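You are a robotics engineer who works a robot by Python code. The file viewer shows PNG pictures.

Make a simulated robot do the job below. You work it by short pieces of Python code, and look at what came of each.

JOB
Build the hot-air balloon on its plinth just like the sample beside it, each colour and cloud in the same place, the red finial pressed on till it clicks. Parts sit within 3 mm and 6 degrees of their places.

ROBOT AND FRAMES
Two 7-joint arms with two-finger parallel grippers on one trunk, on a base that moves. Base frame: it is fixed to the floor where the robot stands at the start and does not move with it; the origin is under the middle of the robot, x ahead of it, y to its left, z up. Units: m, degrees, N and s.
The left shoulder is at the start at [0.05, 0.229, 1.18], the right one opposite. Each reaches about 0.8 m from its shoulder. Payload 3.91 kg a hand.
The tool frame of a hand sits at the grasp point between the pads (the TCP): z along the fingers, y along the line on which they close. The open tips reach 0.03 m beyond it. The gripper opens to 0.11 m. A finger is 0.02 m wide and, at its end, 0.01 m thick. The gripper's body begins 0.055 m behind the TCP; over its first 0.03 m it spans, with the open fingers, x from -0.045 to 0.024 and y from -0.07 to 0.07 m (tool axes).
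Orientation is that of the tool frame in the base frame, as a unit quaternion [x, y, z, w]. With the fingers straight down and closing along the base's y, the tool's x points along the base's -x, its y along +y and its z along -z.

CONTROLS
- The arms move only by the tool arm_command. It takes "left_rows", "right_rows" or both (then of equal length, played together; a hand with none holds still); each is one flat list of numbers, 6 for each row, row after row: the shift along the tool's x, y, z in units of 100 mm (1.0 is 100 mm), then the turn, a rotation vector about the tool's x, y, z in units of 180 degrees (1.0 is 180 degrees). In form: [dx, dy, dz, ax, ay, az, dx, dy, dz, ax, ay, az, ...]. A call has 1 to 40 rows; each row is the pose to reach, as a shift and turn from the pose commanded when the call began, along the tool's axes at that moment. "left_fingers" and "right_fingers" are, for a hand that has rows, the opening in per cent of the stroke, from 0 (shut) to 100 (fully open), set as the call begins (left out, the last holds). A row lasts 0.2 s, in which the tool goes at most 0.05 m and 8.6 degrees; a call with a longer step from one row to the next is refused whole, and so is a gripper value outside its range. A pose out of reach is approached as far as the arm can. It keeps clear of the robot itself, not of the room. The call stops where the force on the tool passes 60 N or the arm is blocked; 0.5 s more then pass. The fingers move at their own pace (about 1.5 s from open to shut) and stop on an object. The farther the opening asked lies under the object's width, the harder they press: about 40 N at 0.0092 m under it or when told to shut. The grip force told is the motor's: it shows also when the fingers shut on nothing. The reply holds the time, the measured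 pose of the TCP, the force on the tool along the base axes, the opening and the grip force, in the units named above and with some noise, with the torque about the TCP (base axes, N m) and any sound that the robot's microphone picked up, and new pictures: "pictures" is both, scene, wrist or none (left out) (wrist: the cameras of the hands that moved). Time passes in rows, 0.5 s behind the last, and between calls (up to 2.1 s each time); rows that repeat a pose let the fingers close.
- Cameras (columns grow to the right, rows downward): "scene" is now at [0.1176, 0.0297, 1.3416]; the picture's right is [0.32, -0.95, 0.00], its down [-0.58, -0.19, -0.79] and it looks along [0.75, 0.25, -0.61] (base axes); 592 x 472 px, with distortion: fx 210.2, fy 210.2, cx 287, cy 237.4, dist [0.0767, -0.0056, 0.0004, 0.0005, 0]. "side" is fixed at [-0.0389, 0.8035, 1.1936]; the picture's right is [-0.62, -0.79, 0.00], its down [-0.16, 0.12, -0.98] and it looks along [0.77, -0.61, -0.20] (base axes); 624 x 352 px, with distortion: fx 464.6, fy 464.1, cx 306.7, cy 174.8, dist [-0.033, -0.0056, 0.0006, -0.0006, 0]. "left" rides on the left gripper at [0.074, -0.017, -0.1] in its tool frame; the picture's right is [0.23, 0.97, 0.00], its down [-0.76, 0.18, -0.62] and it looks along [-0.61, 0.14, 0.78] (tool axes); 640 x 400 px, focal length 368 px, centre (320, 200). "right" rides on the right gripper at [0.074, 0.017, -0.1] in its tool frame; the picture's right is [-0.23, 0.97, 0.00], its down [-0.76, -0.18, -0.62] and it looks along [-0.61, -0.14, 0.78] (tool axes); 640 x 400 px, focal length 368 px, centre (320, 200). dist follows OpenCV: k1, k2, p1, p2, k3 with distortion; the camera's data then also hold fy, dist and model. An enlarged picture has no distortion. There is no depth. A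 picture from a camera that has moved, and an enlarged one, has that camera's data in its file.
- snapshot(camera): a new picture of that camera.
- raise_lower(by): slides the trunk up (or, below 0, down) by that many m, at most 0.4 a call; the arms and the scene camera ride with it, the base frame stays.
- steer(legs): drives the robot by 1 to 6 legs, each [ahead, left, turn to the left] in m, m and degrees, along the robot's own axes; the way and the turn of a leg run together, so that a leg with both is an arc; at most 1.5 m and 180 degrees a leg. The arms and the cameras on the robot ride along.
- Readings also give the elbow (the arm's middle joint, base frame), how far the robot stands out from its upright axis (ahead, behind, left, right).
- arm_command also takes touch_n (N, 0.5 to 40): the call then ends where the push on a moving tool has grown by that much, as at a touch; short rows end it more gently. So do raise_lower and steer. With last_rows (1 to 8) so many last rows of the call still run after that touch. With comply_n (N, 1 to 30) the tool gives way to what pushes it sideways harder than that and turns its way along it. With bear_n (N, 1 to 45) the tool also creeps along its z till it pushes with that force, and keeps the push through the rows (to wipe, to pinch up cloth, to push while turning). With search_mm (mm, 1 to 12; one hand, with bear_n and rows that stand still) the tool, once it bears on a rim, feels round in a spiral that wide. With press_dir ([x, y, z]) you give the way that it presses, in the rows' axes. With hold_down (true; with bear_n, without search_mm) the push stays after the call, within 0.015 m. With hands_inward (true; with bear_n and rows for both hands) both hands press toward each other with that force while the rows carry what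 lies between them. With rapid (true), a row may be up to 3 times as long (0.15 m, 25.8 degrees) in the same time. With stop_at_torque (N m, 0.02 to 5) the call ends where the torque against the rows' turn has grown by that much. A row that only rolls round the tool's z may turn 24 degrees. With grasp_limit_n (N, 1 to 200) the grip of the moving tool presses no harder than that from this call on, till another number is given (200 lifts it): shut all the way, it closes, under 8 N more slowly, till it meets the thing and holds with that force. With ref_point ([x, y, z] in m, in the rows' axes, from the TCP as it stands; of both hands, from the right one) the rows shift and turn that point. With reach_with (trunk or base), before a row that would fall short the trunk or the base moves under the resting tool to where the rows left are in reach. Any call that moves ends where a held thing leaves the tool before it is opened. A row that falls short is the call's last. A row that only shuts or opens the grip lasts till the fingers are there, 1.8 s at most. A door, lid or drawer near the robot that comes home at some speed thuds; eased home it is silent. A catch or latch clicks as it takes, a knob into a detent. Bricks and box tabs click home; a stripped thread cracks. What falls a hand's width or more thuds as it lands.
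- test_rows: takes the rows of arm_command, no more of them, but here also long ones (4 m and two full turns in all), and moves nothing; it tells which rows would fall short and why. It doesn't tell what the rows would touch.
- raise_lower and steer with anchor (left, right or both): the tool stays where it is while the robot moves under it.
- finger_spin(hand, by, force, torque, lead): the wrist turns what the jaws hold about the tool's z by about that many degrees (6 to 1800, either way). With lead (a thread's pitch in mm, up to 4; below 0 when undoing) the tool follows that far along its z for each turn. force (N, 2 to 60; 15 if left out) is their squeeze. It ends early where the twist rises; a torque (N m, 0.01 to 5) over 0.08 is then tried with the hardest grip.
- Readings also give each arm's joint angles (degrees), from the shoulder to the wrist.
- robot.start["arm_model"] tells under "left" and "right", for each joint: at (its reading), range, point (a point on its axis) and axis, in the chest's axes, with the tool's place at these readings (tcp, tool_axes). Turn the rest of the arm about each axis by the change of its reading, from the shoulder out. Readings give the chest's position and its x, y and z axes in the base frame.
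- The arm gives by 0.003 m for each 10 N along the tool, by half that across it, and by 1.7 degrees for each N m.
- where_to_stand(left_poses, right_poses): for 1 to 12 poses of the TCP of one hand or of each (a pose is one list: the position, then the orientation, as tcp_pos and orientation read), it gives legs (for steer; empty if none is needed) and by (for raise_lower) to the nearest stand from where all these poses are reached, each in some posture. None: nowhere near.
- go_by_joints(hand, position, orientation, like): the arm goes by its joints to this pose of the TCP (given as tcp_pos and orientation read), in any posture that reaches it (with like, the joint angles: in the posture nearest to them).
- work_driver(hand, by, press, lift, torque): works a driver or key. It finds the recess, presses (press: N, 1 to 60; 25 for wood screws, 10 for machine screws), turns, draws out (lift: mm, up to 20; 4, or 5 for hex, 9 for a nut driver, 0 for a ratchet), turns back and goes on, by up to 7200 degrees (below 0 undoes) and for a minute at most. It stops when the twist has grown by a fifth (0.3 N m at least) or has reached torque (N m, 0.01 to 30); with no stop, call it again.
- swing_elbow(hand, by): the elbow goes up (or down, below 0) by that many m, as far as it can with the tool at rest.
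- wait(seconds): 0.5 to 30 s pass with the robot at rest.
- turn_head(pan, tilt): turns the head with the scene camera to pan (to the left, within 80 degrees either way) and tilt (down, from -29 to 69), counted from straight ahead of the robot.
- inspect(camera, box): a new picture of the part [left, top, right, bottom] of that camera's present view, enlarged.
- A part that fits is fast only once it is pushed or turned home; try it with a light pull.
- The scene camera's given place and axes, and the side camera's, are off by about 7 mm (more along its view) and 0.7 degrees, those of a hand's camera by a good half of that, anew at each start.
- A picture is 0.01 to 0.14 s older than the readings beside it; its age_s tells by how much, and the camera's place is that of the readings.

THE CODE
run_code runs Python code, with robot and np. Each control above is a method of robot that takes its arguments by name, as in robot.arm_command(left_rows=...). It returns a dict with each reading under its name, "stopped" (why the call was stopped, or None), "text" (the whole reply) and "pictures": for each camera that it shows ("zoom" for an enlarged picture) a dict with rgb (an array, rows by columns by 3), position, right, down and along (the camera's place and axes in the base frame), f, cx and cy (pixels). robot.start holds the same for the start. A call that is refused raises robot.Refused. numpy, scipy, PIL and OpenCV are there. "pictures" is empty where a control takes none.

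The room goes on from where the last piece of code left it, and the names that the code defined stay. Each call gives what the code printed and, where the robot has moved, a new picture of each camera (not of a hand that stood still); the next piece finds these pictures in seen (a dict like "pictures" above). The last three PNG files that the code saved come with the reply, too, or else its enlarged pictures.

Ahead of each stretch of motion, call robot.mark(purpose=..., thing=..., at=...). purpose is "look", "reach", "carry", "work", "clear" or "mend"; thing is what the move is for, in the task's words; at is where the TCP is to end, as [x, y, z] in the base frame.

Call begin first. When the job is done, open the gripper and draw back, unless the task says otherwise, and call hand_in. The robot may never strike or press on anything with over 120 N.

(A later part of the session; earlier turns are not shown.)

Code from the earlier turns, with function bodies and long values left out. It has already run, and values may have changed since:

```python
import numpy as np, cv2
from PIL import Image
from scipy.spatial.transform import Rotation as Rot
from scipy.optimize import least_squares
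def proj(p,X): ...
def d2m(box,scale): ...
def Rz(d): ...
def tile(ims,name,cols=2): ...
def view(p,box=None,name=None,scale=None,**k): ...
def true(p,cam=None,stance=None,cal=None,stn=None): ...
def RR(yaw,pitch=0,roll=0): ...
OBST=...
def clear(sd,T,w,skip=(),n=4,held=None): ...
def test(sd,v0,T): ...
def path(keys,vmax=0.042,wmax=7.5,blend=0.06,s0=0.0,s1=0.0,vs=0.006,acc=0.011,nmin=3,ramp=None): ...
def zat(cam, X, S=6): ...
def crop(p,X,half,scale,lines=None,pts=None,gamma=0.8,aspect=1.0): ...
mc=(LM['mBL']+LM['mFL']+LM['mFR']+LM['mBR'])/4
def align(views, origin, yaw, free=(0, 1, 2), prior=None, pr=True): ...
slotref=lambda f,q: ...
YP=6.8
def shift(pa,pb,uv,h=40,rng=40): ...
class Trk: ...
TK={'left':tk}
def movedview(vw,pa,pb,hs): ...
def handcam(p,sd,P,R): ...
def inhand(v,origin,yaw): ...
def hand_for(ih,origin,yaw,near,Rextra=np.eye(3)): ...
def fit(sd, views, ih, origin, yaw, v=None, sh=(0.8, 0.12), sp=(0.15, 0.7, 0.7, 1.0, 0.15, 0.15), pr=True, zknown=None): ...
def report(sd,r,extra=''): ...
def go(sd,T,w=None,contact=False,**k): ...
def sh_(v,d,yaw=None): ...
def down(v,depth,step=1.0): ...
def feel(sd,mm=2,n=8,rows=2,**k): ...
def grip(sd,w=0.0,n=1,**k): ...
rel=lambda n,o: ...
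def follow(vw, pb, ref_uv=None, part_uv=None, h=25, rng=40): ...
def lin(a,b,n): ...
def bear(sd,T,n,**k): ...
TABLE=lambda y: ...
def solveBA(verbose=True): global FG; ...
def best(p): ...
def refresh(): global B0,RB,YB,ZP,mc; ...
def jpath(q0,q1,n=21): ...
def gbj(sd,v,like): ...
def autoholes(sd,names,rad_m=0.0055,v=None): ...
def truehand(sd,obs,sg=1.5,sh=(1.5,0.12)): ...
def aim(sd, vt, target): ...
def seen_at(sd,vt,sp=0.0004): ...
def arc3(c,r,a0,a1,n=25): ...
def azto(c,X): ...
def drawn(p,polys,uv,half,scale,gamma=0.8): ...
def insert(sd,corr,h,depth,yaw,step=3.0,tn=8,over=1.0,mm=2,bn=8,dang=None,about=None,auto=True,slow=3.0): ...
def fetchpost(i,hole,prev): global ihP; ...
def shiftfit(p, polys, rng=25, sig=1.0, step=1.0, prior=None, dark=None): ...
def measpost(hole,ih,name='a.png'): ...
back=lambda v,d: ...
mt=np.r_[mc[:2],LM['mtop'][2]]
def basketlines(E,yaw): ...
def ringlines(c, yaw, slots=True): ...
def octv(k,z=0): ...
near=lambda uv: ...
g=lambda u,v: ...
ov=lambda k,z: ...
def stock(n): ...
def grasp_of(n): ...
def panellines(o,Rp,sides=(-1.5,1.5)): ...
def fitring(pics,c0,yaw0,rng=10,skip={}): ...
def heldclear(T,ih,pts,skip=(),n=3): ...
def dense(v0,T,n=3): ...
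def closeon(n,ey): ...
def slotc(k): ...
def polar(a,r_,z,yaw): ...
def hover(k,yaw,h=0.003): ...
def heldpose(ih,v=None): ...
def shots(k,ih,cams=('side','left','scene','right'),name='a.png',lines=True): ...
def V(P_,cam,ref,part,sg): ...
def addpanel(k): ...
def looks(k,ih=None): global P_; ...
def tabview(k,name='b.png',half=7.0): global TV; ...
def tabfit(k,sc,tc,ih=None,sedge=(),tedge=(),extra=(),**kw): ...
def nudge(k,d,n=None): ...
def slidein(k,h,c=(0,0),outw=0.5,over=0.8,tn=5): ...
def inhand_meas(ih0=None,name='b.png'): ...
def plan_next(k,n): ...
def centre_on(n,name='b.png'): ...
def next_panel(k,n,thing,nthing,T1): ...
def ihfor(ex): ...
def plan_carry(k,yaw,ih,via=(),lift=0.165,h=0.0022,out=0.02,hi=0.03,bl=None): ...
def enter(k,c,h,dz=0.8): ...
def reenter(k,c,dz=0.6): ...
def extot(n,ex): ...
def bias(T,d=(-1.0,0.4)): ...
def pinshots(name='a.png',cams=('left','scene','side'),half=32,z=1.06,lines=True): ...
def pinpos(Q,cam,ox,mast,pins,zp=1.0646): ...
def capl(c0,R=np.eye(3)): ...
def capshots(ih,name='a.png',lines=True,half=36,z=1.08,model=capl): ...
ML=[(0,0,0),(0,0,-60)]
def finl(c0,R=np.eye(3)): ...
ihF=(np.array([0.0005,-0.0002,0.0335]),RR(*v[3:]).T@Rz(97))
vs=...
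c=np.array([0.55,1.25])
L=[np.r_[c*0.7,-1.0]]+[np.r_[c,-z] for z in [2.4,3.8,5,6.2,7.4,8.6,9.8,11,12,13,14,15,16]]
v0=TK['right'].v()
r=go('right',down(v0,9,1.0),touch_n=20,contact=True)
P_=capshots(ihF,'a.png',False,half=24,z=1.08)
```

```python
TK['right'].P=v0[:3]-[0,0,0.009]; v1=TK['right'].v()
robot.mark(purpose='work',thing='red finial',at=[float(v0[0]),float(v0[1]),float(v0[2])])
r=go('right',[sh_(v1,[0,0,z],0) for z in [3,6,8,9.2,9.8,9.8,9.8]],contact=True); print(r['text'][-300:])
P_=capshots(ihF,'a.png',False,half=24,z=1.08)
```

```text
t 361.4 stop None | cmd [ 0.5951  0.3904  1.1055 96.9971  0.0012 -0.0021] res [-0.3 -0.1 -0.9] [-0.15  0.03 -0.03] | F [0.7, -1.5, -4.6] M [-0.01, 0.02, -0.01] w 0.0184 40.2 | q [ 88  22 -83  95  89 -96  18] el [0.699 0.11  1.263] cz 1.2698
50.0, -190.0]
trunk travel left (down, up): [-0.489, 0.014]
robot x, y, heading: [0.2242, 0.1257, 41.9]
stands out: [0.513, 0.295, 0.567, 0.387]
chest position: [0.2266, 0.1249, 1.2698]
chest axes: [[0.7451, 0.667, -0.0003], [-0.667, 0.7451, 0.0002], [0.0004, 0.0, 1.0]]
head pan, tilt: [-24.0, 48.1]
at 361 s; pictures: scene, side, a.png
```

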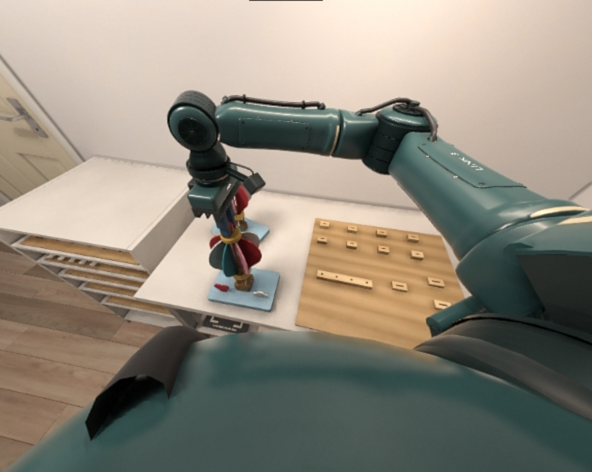

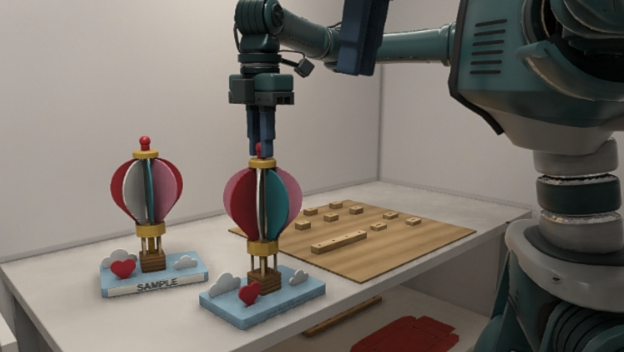

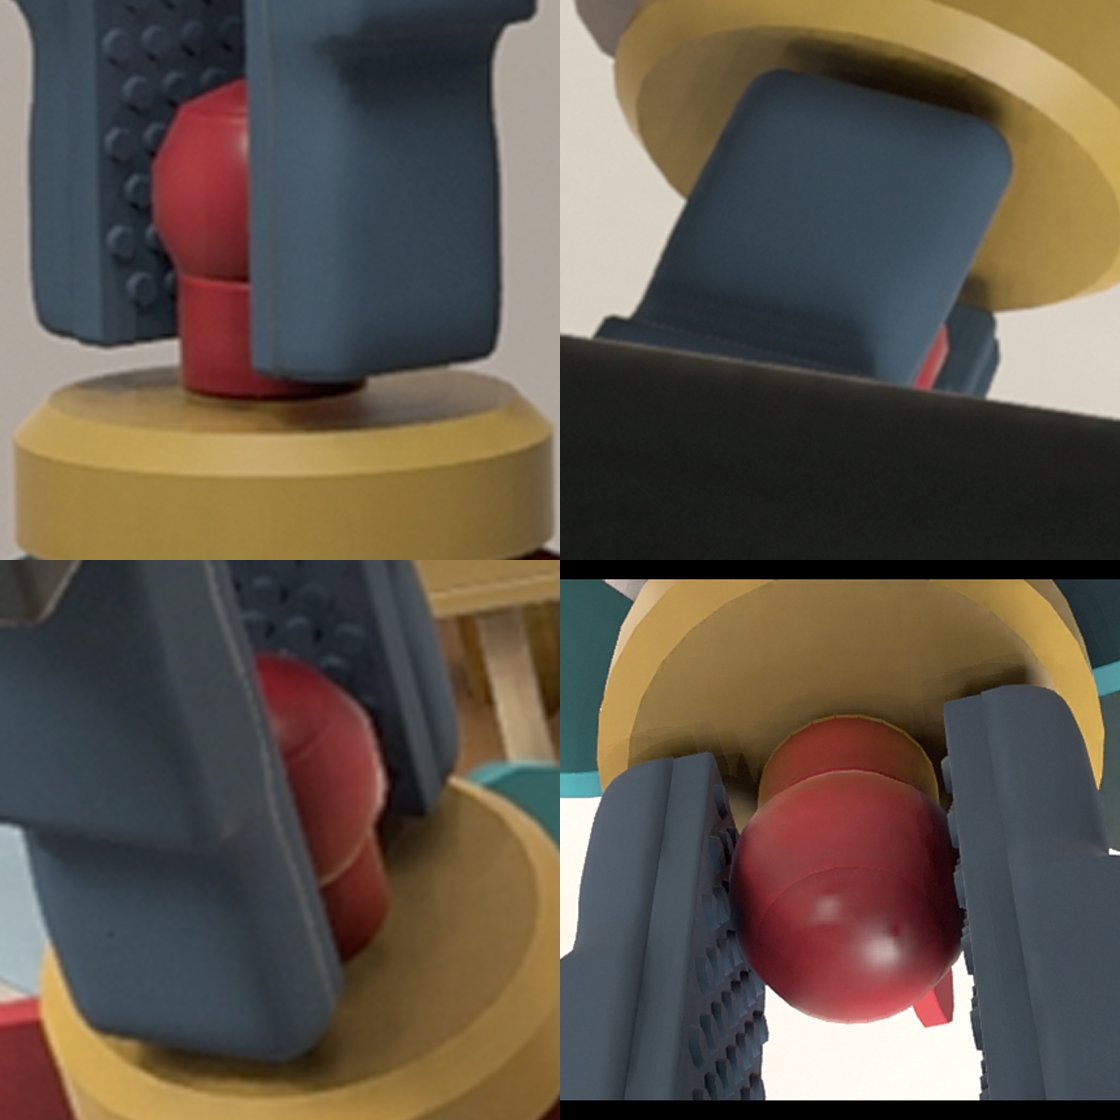

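```python
v0=TK['right'].v(); o,Rp=heldpose(ihF); OBST['finP']=np.vstack(finl(np.r_[mt[:2],1.0695])+[np.r_[mt[:2],1.095][None]])
E=np.array([0.60,0.21,1.17,97,0,0]); a=v0.copy(); a[2]=1.165
T=np.vstack([[v0]*4,path([v0,a,E],blend=0.03,s0=0.008,vs=0.009,acc=0.012)])
print(len(T),clear('right',dense(v0,T),0.045,n=4)); tt=test('right',v0,T); print(tt); assert 'every row' in tt
robot.mark(purpose='clear',thing='red finial',at=[float(x) for x in E[:3]])
r=go('right',T,w=0.06)
pb=zat('side',np.array([0.70,0.45,0.965]),1.9); _=view(pb,name='a.png',scale=2.2,grid=0,gamma=0.8)
pb=zat('scene',np.array([0.68,0.44,0.95]),3); _=view(pb,name='b.png',scale=2.0,grid=0,gamma=0.9)
```

```text
15 ['capP-tip 7', 'finP-tip 12', 'pan0-tip 13', 'pan4-tip 15']
every row is in reach
t 366.3 stop None | cmd [ 0.6     0.21    1.1709 96.9996 -0.0004  0.0009] res [0.6 1.8 1.3] [0.12 0.04 0.03] | F [0.6, 0.6, 0.1] M [-0.02, 0.04, -0.01] w 0.0601 0.0 | q [  96   53  -77  128  104 -102   21] el [ 0.722 -0.058  1.296] cz 1.2693
at 366 s; pictures: scene, right, side, a.png, b.png
```

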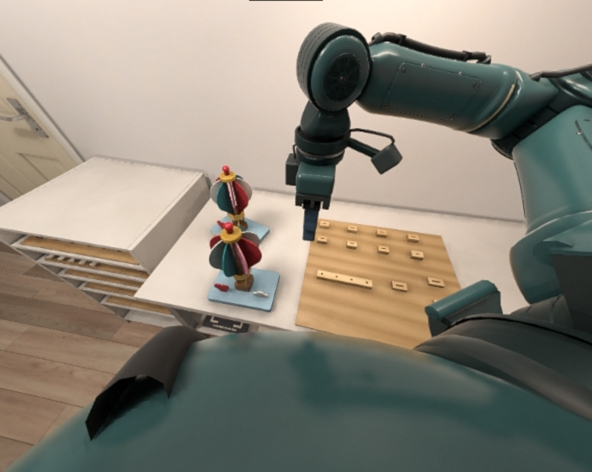

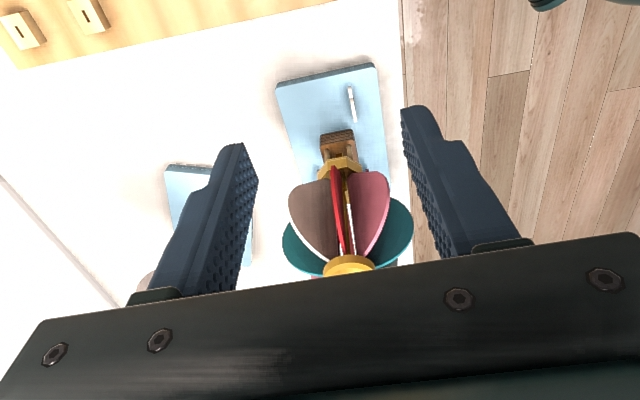

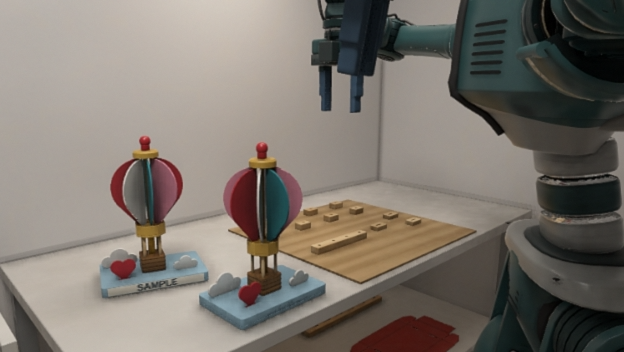

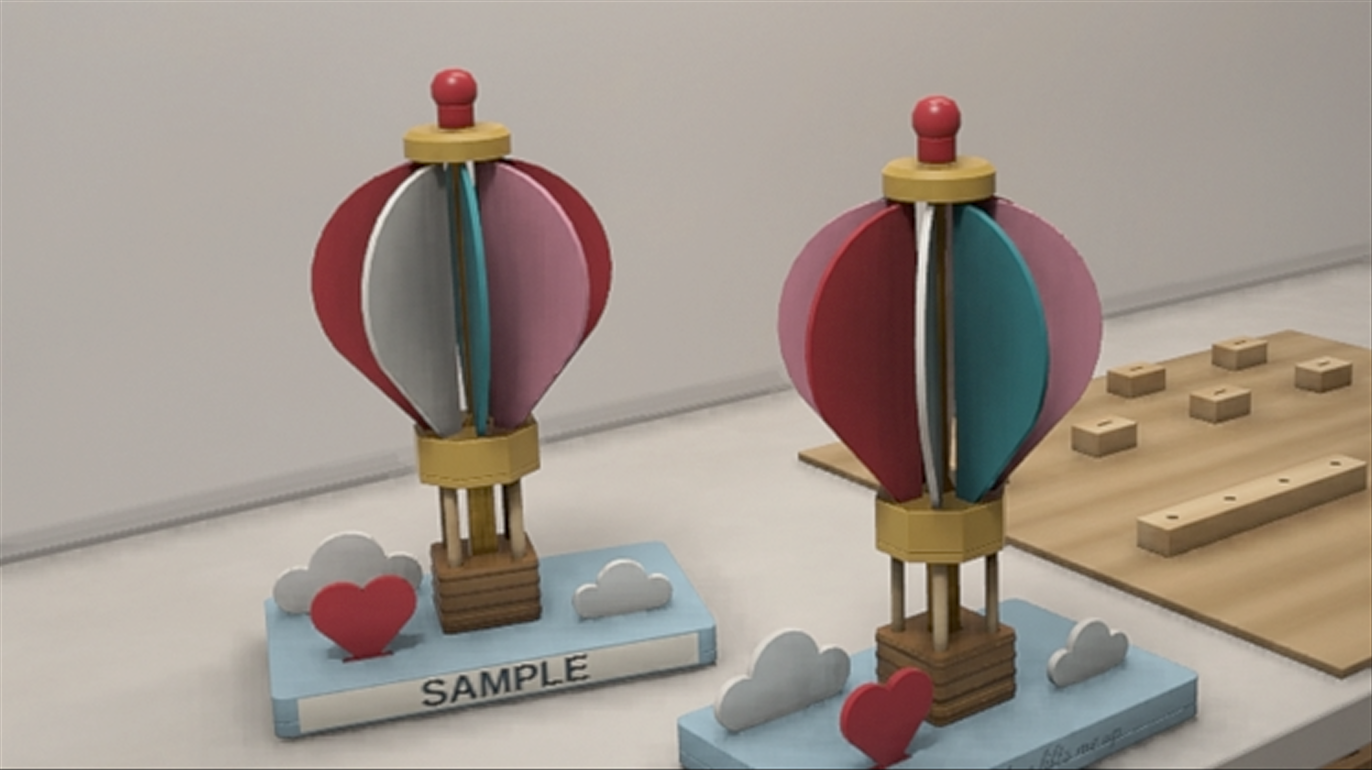

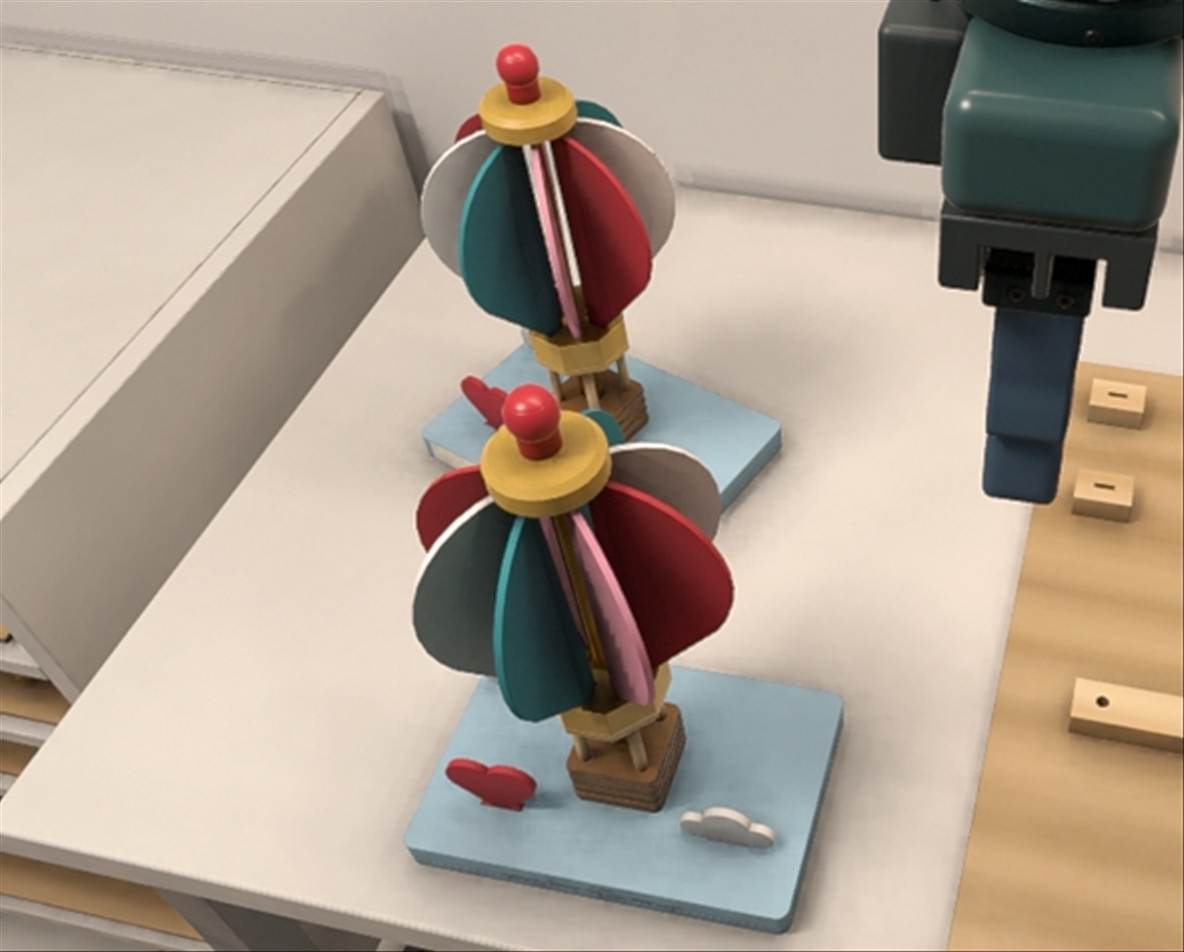

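```python
C0=np.r_[mc[:2],0.9316]
def ideal(k): return C0+Rz(YP+45*k)@np.array([0.017,0,-0.018]),Rz(YP+45*k)
FV={}
def finalview(cam,S,name,sc):
    X=np.r_[mc[:2],1.0]; p=zat(cam,X,S); v=TK['right'].v(); c=handcam(p,'right',v[:3],RR(*v[3:])) if cam=='right' else true(p); FV[cam]=(p,c)
    L=[proj(c,l[4:16]) for k in range(8) for l in panellines(*ideal(k))]+[proj(c,ringlines(C0,YP)[0])]+[proj(c,l) for l in capl(np.r_[mt[:2],1.0688])[1:]]+[proj(c,l) for l in finl(np.r_[mt[:2],1.0695])[:1]]
    u=proj(c,X)[0]; ppm=p['f']/((X-c['position'])@c['along'])*1e-3; box=[int(u[0]-85*ppm),int(u[1]-100*ppm),int(u[0]+85*ppm),int(u[1]+100*ppm)]
    view(p,box,name,scale=1100/(200*ppm),lines=L,grid=0,gamma=0.8)
finalview('side',2.7,'a.png',1); finalview('scene',5,'b.png',1); finalview('left',2,'c.png',1)
```

```text
at 366 s; pictures: a.png, b.png, c.png
```

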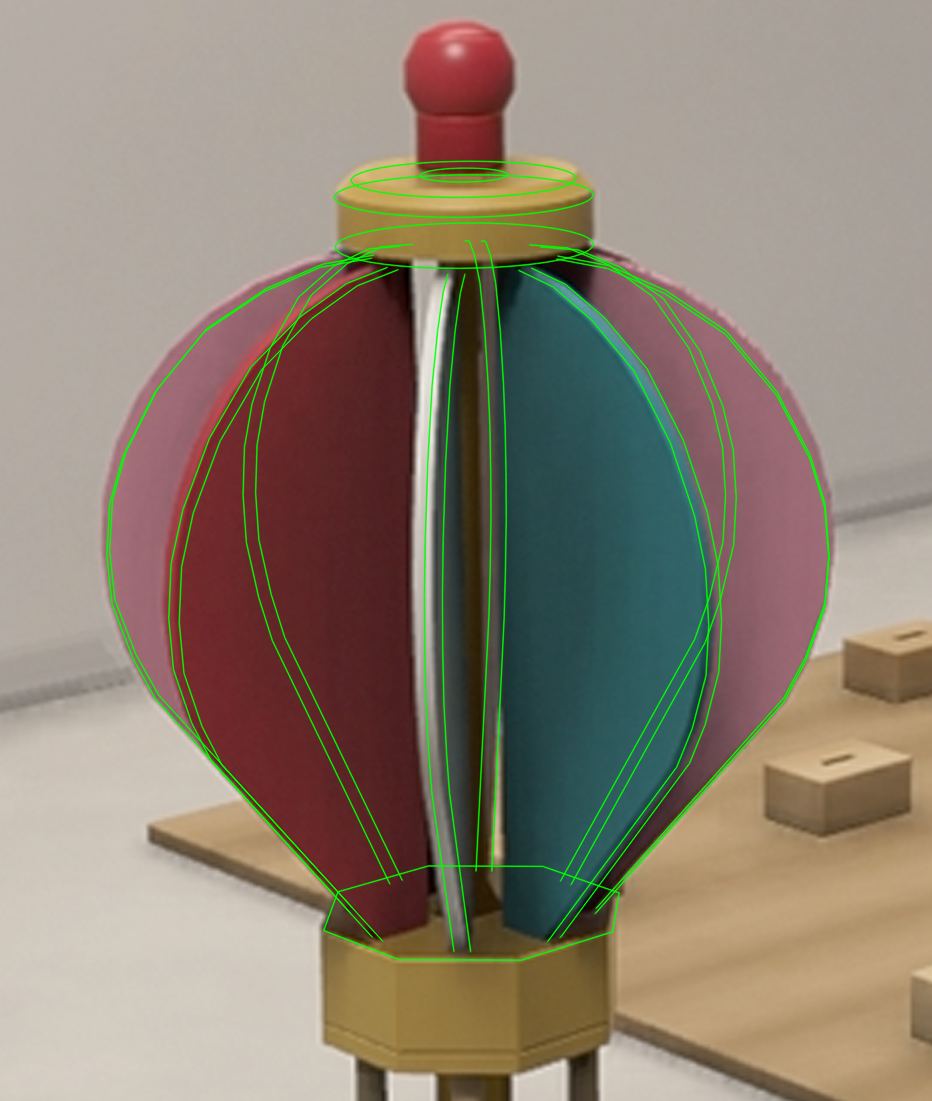

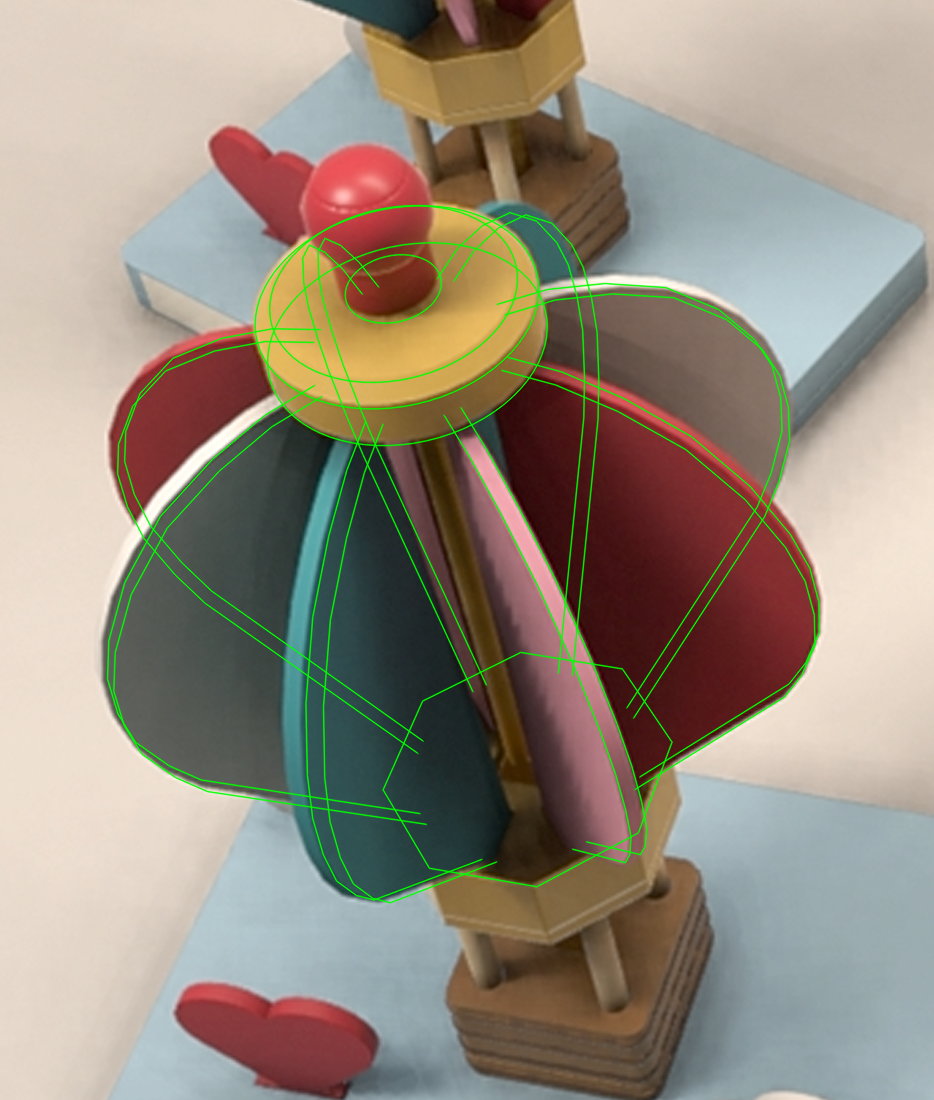

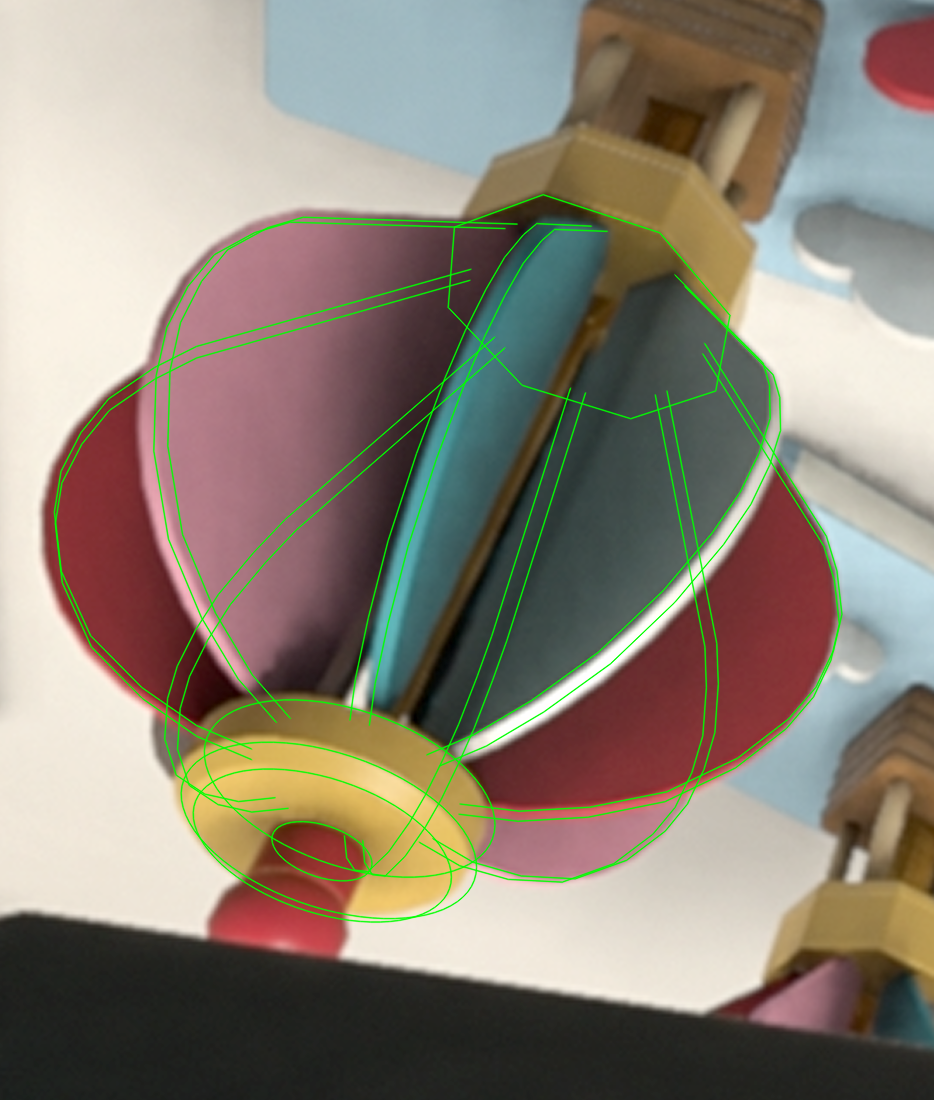

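```python
def zv(cam,X,S,half,name,k=(4,),size=1000):
    p=zat(cam,X,S); c=true(p); ppm=p['f']/((X-c['position'])@c['along'])*1e-3; u=proj(c,X)[0]; box=[int(u[0]-half[0]*ppm),int(u[1]-half[1]*ppm),int(u[0]+half[0]*ppm),int(u[1]+half[1]*ppm)]; scl=size/(box[3]-box[1])
    im=view(p,box,None,scale=scl,grid=0,gamma=0.75); return p,c,d2m(box,scl),im
X4=C0+Rz(YP+180)@np.array([0.03,0,0.075])
ZL=zv('left',X4,2.4,(50,78),None); ZS=zv('scene',X4,6,(55,78),None); tile([ZL[3],ZS[3]],'a.png',2); print(ZL[3].shape,ZS[3].shape)
```

```text
(1000, 644, 3) (1000, 704, 3)
at 366 s; pictures: a.png
```

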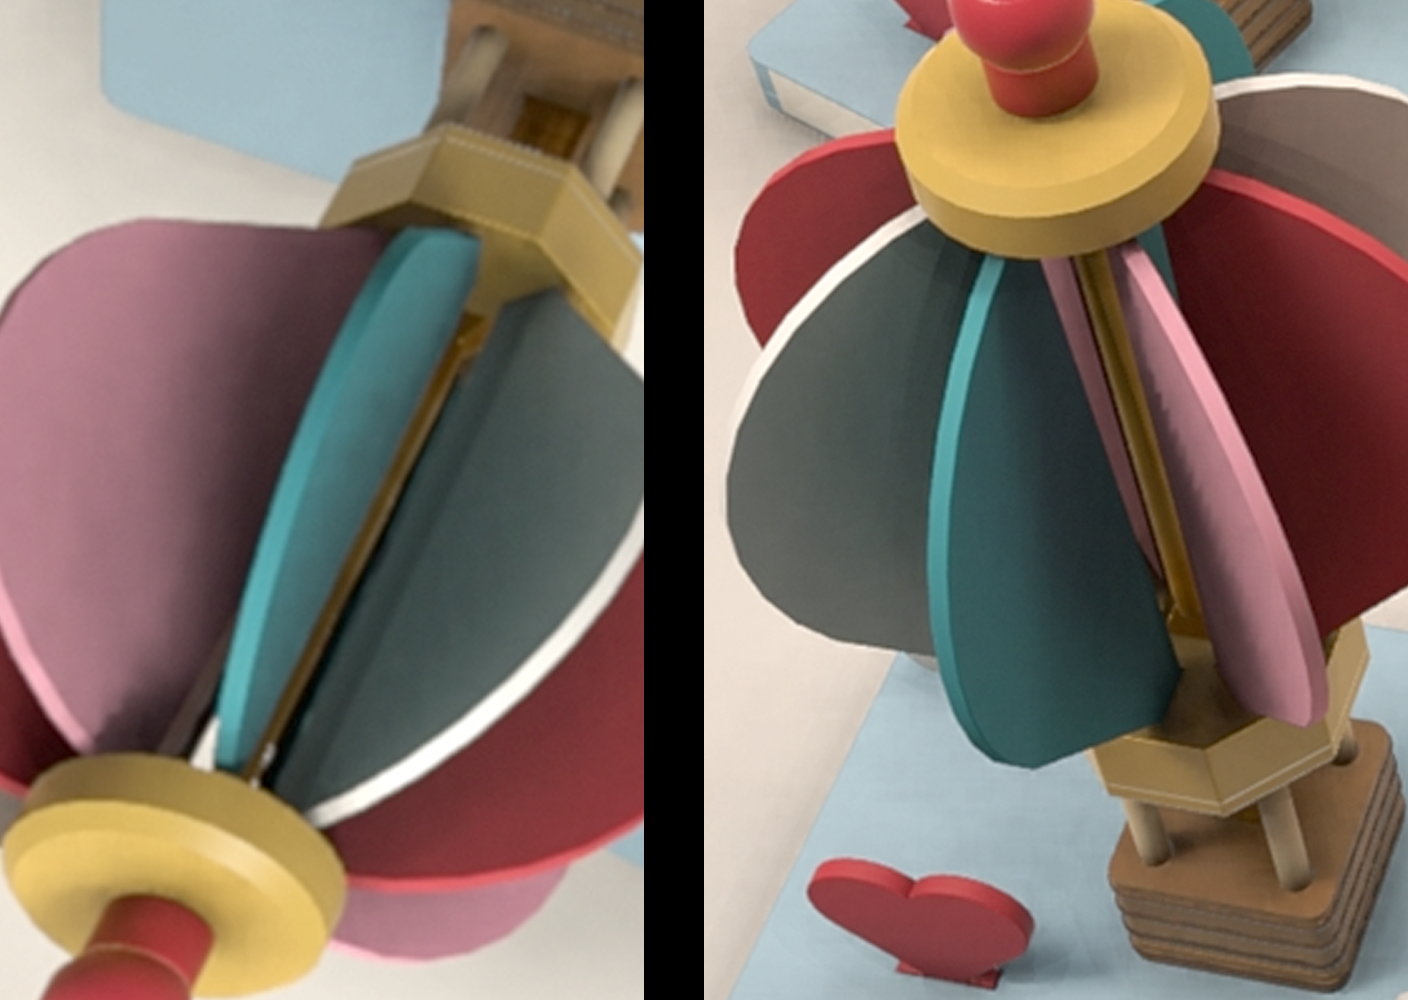

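```python
def d2p(q,u):
    a=q[:-1]; e=np.diff(q,axis=0); t=np.clip(((u-a)*e).sum(1)/(e*e).sum(1),0,1); w=u-a-t[:,None]*e; i=np.argmin((w*w).sum(1)); return np.sign(np.cross(e[i],w[i]))*np.linalg.norm(w[i])
obs=[(ZL,0,{1:[(216,740),(232,630),(265,510),(300,410),(350,295)],0:[(241,740),(255,640),(285,520)]},(162,925),[(4,(418,203)),(3,(543,247))]),
     (ZS,704,{0:[(985,256),(955,340),(935,440),(927,540),(935,650),(965,740)],1:[(1005,258),(972,345),(953,440),(947,540)]},(1046,80),[(4,(1207,748))])]
def pp(x):
    Rr=Rz(YP+x[2]); cr_=C0+np.r_[x[:2],0]*1e-3; Rk=Rr@Rz(180); Rp=Rk@Rot.from_rotvec(np.radians(x[5:8])).as_matrix(); return cr_,cr_+Rk@np.array([0.017+x[3]*1e-3,x[4]*1e-3,-0.009])-Rp@np.array([0,0,0.009]),Rp
def rs(x):
    cr_,o,Rp=pp(x); PL=panellines(o,Rp); r=list(x[:8]/np.array([.5,.5,1,.4,.1,2,1.5,2]))
    for j,(Z,ox,rim,fin,rc) in enumerate(obs):
        p,c,f,_=Z; off=x[8+2*j:10+2*j]; g=lambda u:np.array(f(u[0]-ox,u[1]))-off; r+=list(off/5)
        for s_,us in rim.items(): r+=[d2p(proj(c,PL[s_][4:16]),g(u)) for u in us]
        r+=list(proj(c,np.r_[mt[:2],1.0695])[0]-g(fin))
        for i,u in rc: r+=list(proj(c,ringlines(cr_,YP+x[2])[0][i])[0]-g(u))
    return np.array(r)
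so=least_squares(rs,np.zeros(12)); x=so.x; cr_,o,Rp=pp(x); o0,R0=ideal(4); print(x.round(2),np.abs(so.fun).max().round(1),np.sqrt(np.mean(so.fun**2)).round(2))
for nm,q in [('tab',[0,0,0]),('tab top',[0,0,18]),('centre',[17,0,85]),('box centre',[21.5,0,75]),('belly',[48,0,86]),('pin',[-4,0,151])]:
    q=np.array(q)*1e-3; print(nm,(((o+Rp@q)-(o0+R0@q))@R0*1e3).round(1))
```

```text
[-0.14  0.31 -0.55  0.15  0.01  0.96  2.42  1.67 -0.42 -0.07 -1.68 -2.78] 2.5 1.02
tab [-0.1 -0.3  0. ]
tab top [ 0.6 -0.6 -0. ]
centre [ 3.4 -1.4 -0.8]
box centre [ 3.  -1.1 -1. ]
belly [ 3.5 -0.8 -2.1]
pin [ 6.3 -2.9  0. ]
at 366 s; pictures: none, as the robot has not moved
```

```python
def zr(X,S,half,size=900):
    v=TK['right'].v(); p=zat('right',X,S); c=handcam(p,'right',v[:3],RR(*v[3:])); ppm=p['f']/((X-c['position'])@c['along'])*1e-3; u=proj(c,X)[0]; box=[int(u[0]-half[0]*ppm),int(u[1]-half[1]*ppm),int(u[0]+half[0]*ppm),int(u[1]+half[1]*ppm)]; scl=size/(box[3]-box[1])
    L=[proj(c,l[4:16]) for k in (0,4,5,6,7) for l in panellines(*ideal(k))]+[proj(c,ringlines(C0,YP)[0])]+[proj(c,l) for l in capl(np.r_[mt[:2],1.0688])[1:]]
    return p,c,d2m(box,scl),view(p,box,None,scale=scl,grid=0,gamma=0.9),view(p,box,None,scale=scl,grid=0,gamma=0.9,lines=L)
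ZR=zr(np.r_[mc[:2],0.995],2.6,(80,72)); Image.fromarray(ZR[4]).save('b.png'); Image.fromarray(ZR[3]).save('c.png')
ZD=zv('side',np.r_[mc[:2],1.005],2.6,(75,98),None,size=1200); Image.fromarray(ZD[3]).save('a.png')
```

```text
at 366 s; pictures: b.png, c.png, a.png
```

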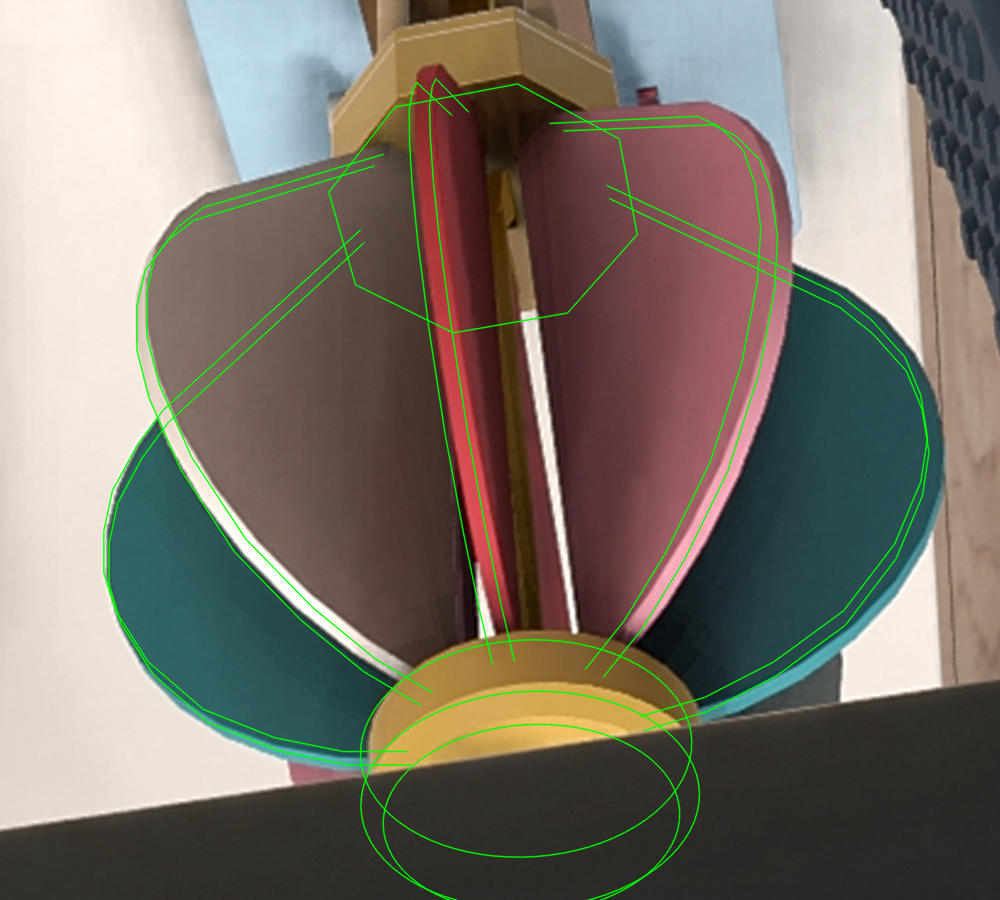

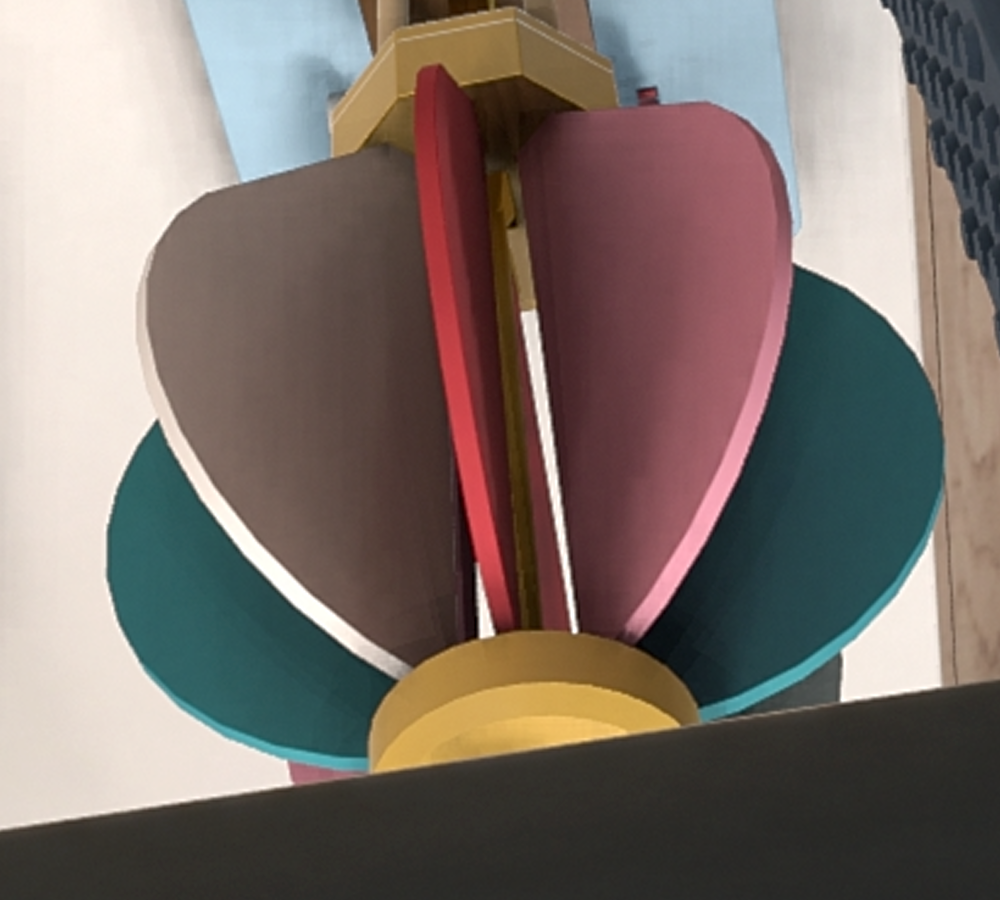

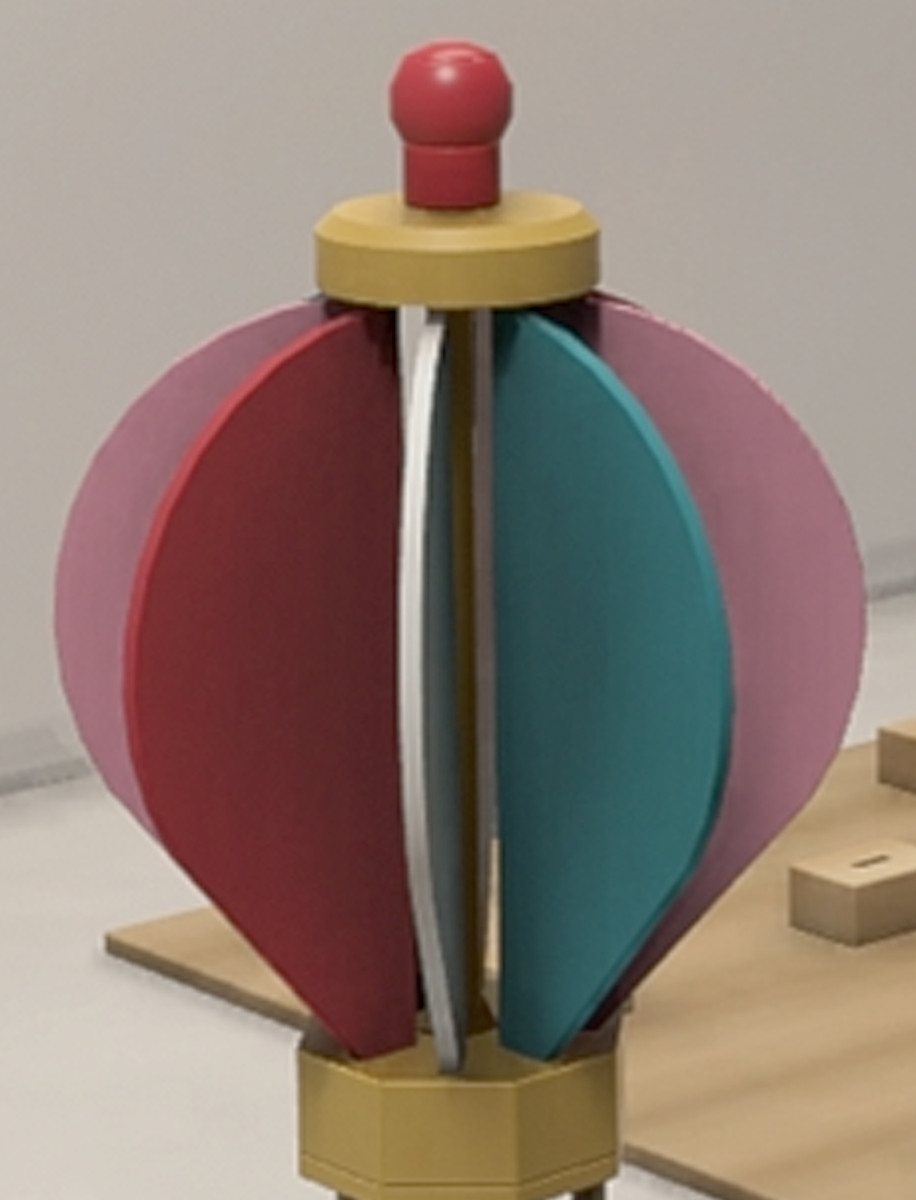

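```python
obs=obs[:2]+[(ZR[:4],0,{1:[(840,287),(905,350),(938,420),(895,565),(835,635),(760,685)],0:[(942,490),(905,575),(850,645),(770,700)]},None,[(5,(521,76)),(6,(398,99))]),
 (ZD,0,{0:[(590,365),(660,450),(705,560),(720,660),(712,770)],1:[(600,352),(670,440),(715,550),(735,670),(725,790)],'i0':[(494,320),(496,700),(499,1040)]},(453,201),[(2,(382,1079)),(3,(518,1079))])]
def rs(x):
    cr_,o,Rp=pp(x); PL=panellines(o,Rp); r=list(x[:8]/np.array([.5,.5,1,.4,.1,2,1.5,2]))
    for j,(Z,ox,rim,fin,rc) in enumerate(obs):
        p,c,f,_=Z; off=x[8+2*j:10+2*j]; g=lambda u:np.array(f(u[0]-ox,u[1]))-off; r+=list(off/5)
        for s_,us in rim.items(): r+=[d2p(proj(c,PL[0][0:2] if s_=='i0' else PL[s_][4:16]),g(u)) for u in us]
        if fin: r+=list(proj(c,np.r_[mt[:2],1.0695])[0]-g(fin))
        for i,u in rc: r+=list(proj(c,ringlines(cr_,YP+x[2])[0][i])[0]-g(u))
    return np.array(r)
so=least_squares(rs,np.zeros(16)); x=so.x; cr_,o,Rp=pp(x); print(x.round(2),np.abs(so.fun).max().round(1),np.sqrt(np.mean(so.fun**2)).round(2))
for nm,q in [('tab',[0,0,0]),('tab top',[0,0,18]),('centre',[17,0,85]),('box centre',[21.5,0,75]),('belly',[48,0,86]),('pin',[-4,0,151])]:
    q=np.array(q)*1e-3; print(nm,(((o+Rp@q)-(o0+R0@q))@R0*1e3).round(1))
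```

```text
[-0.3  -0.11 -1.26  0.03 -0.02  1.01  1.46  1.57 -1.24 -0.26 -1.9  -2.8  -0.35 -0.82 -1.06 -2.77] 3.4 1.14
tab [ 0.1 -0.2  0. ]
tab top [ 0.6 -0.5 -0. ]
centre [ 2.3 -1.6 -0.5]
box centre [ 2.  -1.4 -0.6]
belly [ 2.3 -1.4 -1.2]
pin [ 3.9 -2.9  0. ]
at 366 s; pictures: none, as the robot has not moved
```

```python
from matplotlib_free import * if False else None
```

```text
Traceback (most recent call last):
  File "code193", line 1
    from matplotlib_free import * if False else None
                                  ^^
SyntaxError: invalid syntax
at 366 s; pictures: none, as the robot has not moved
```

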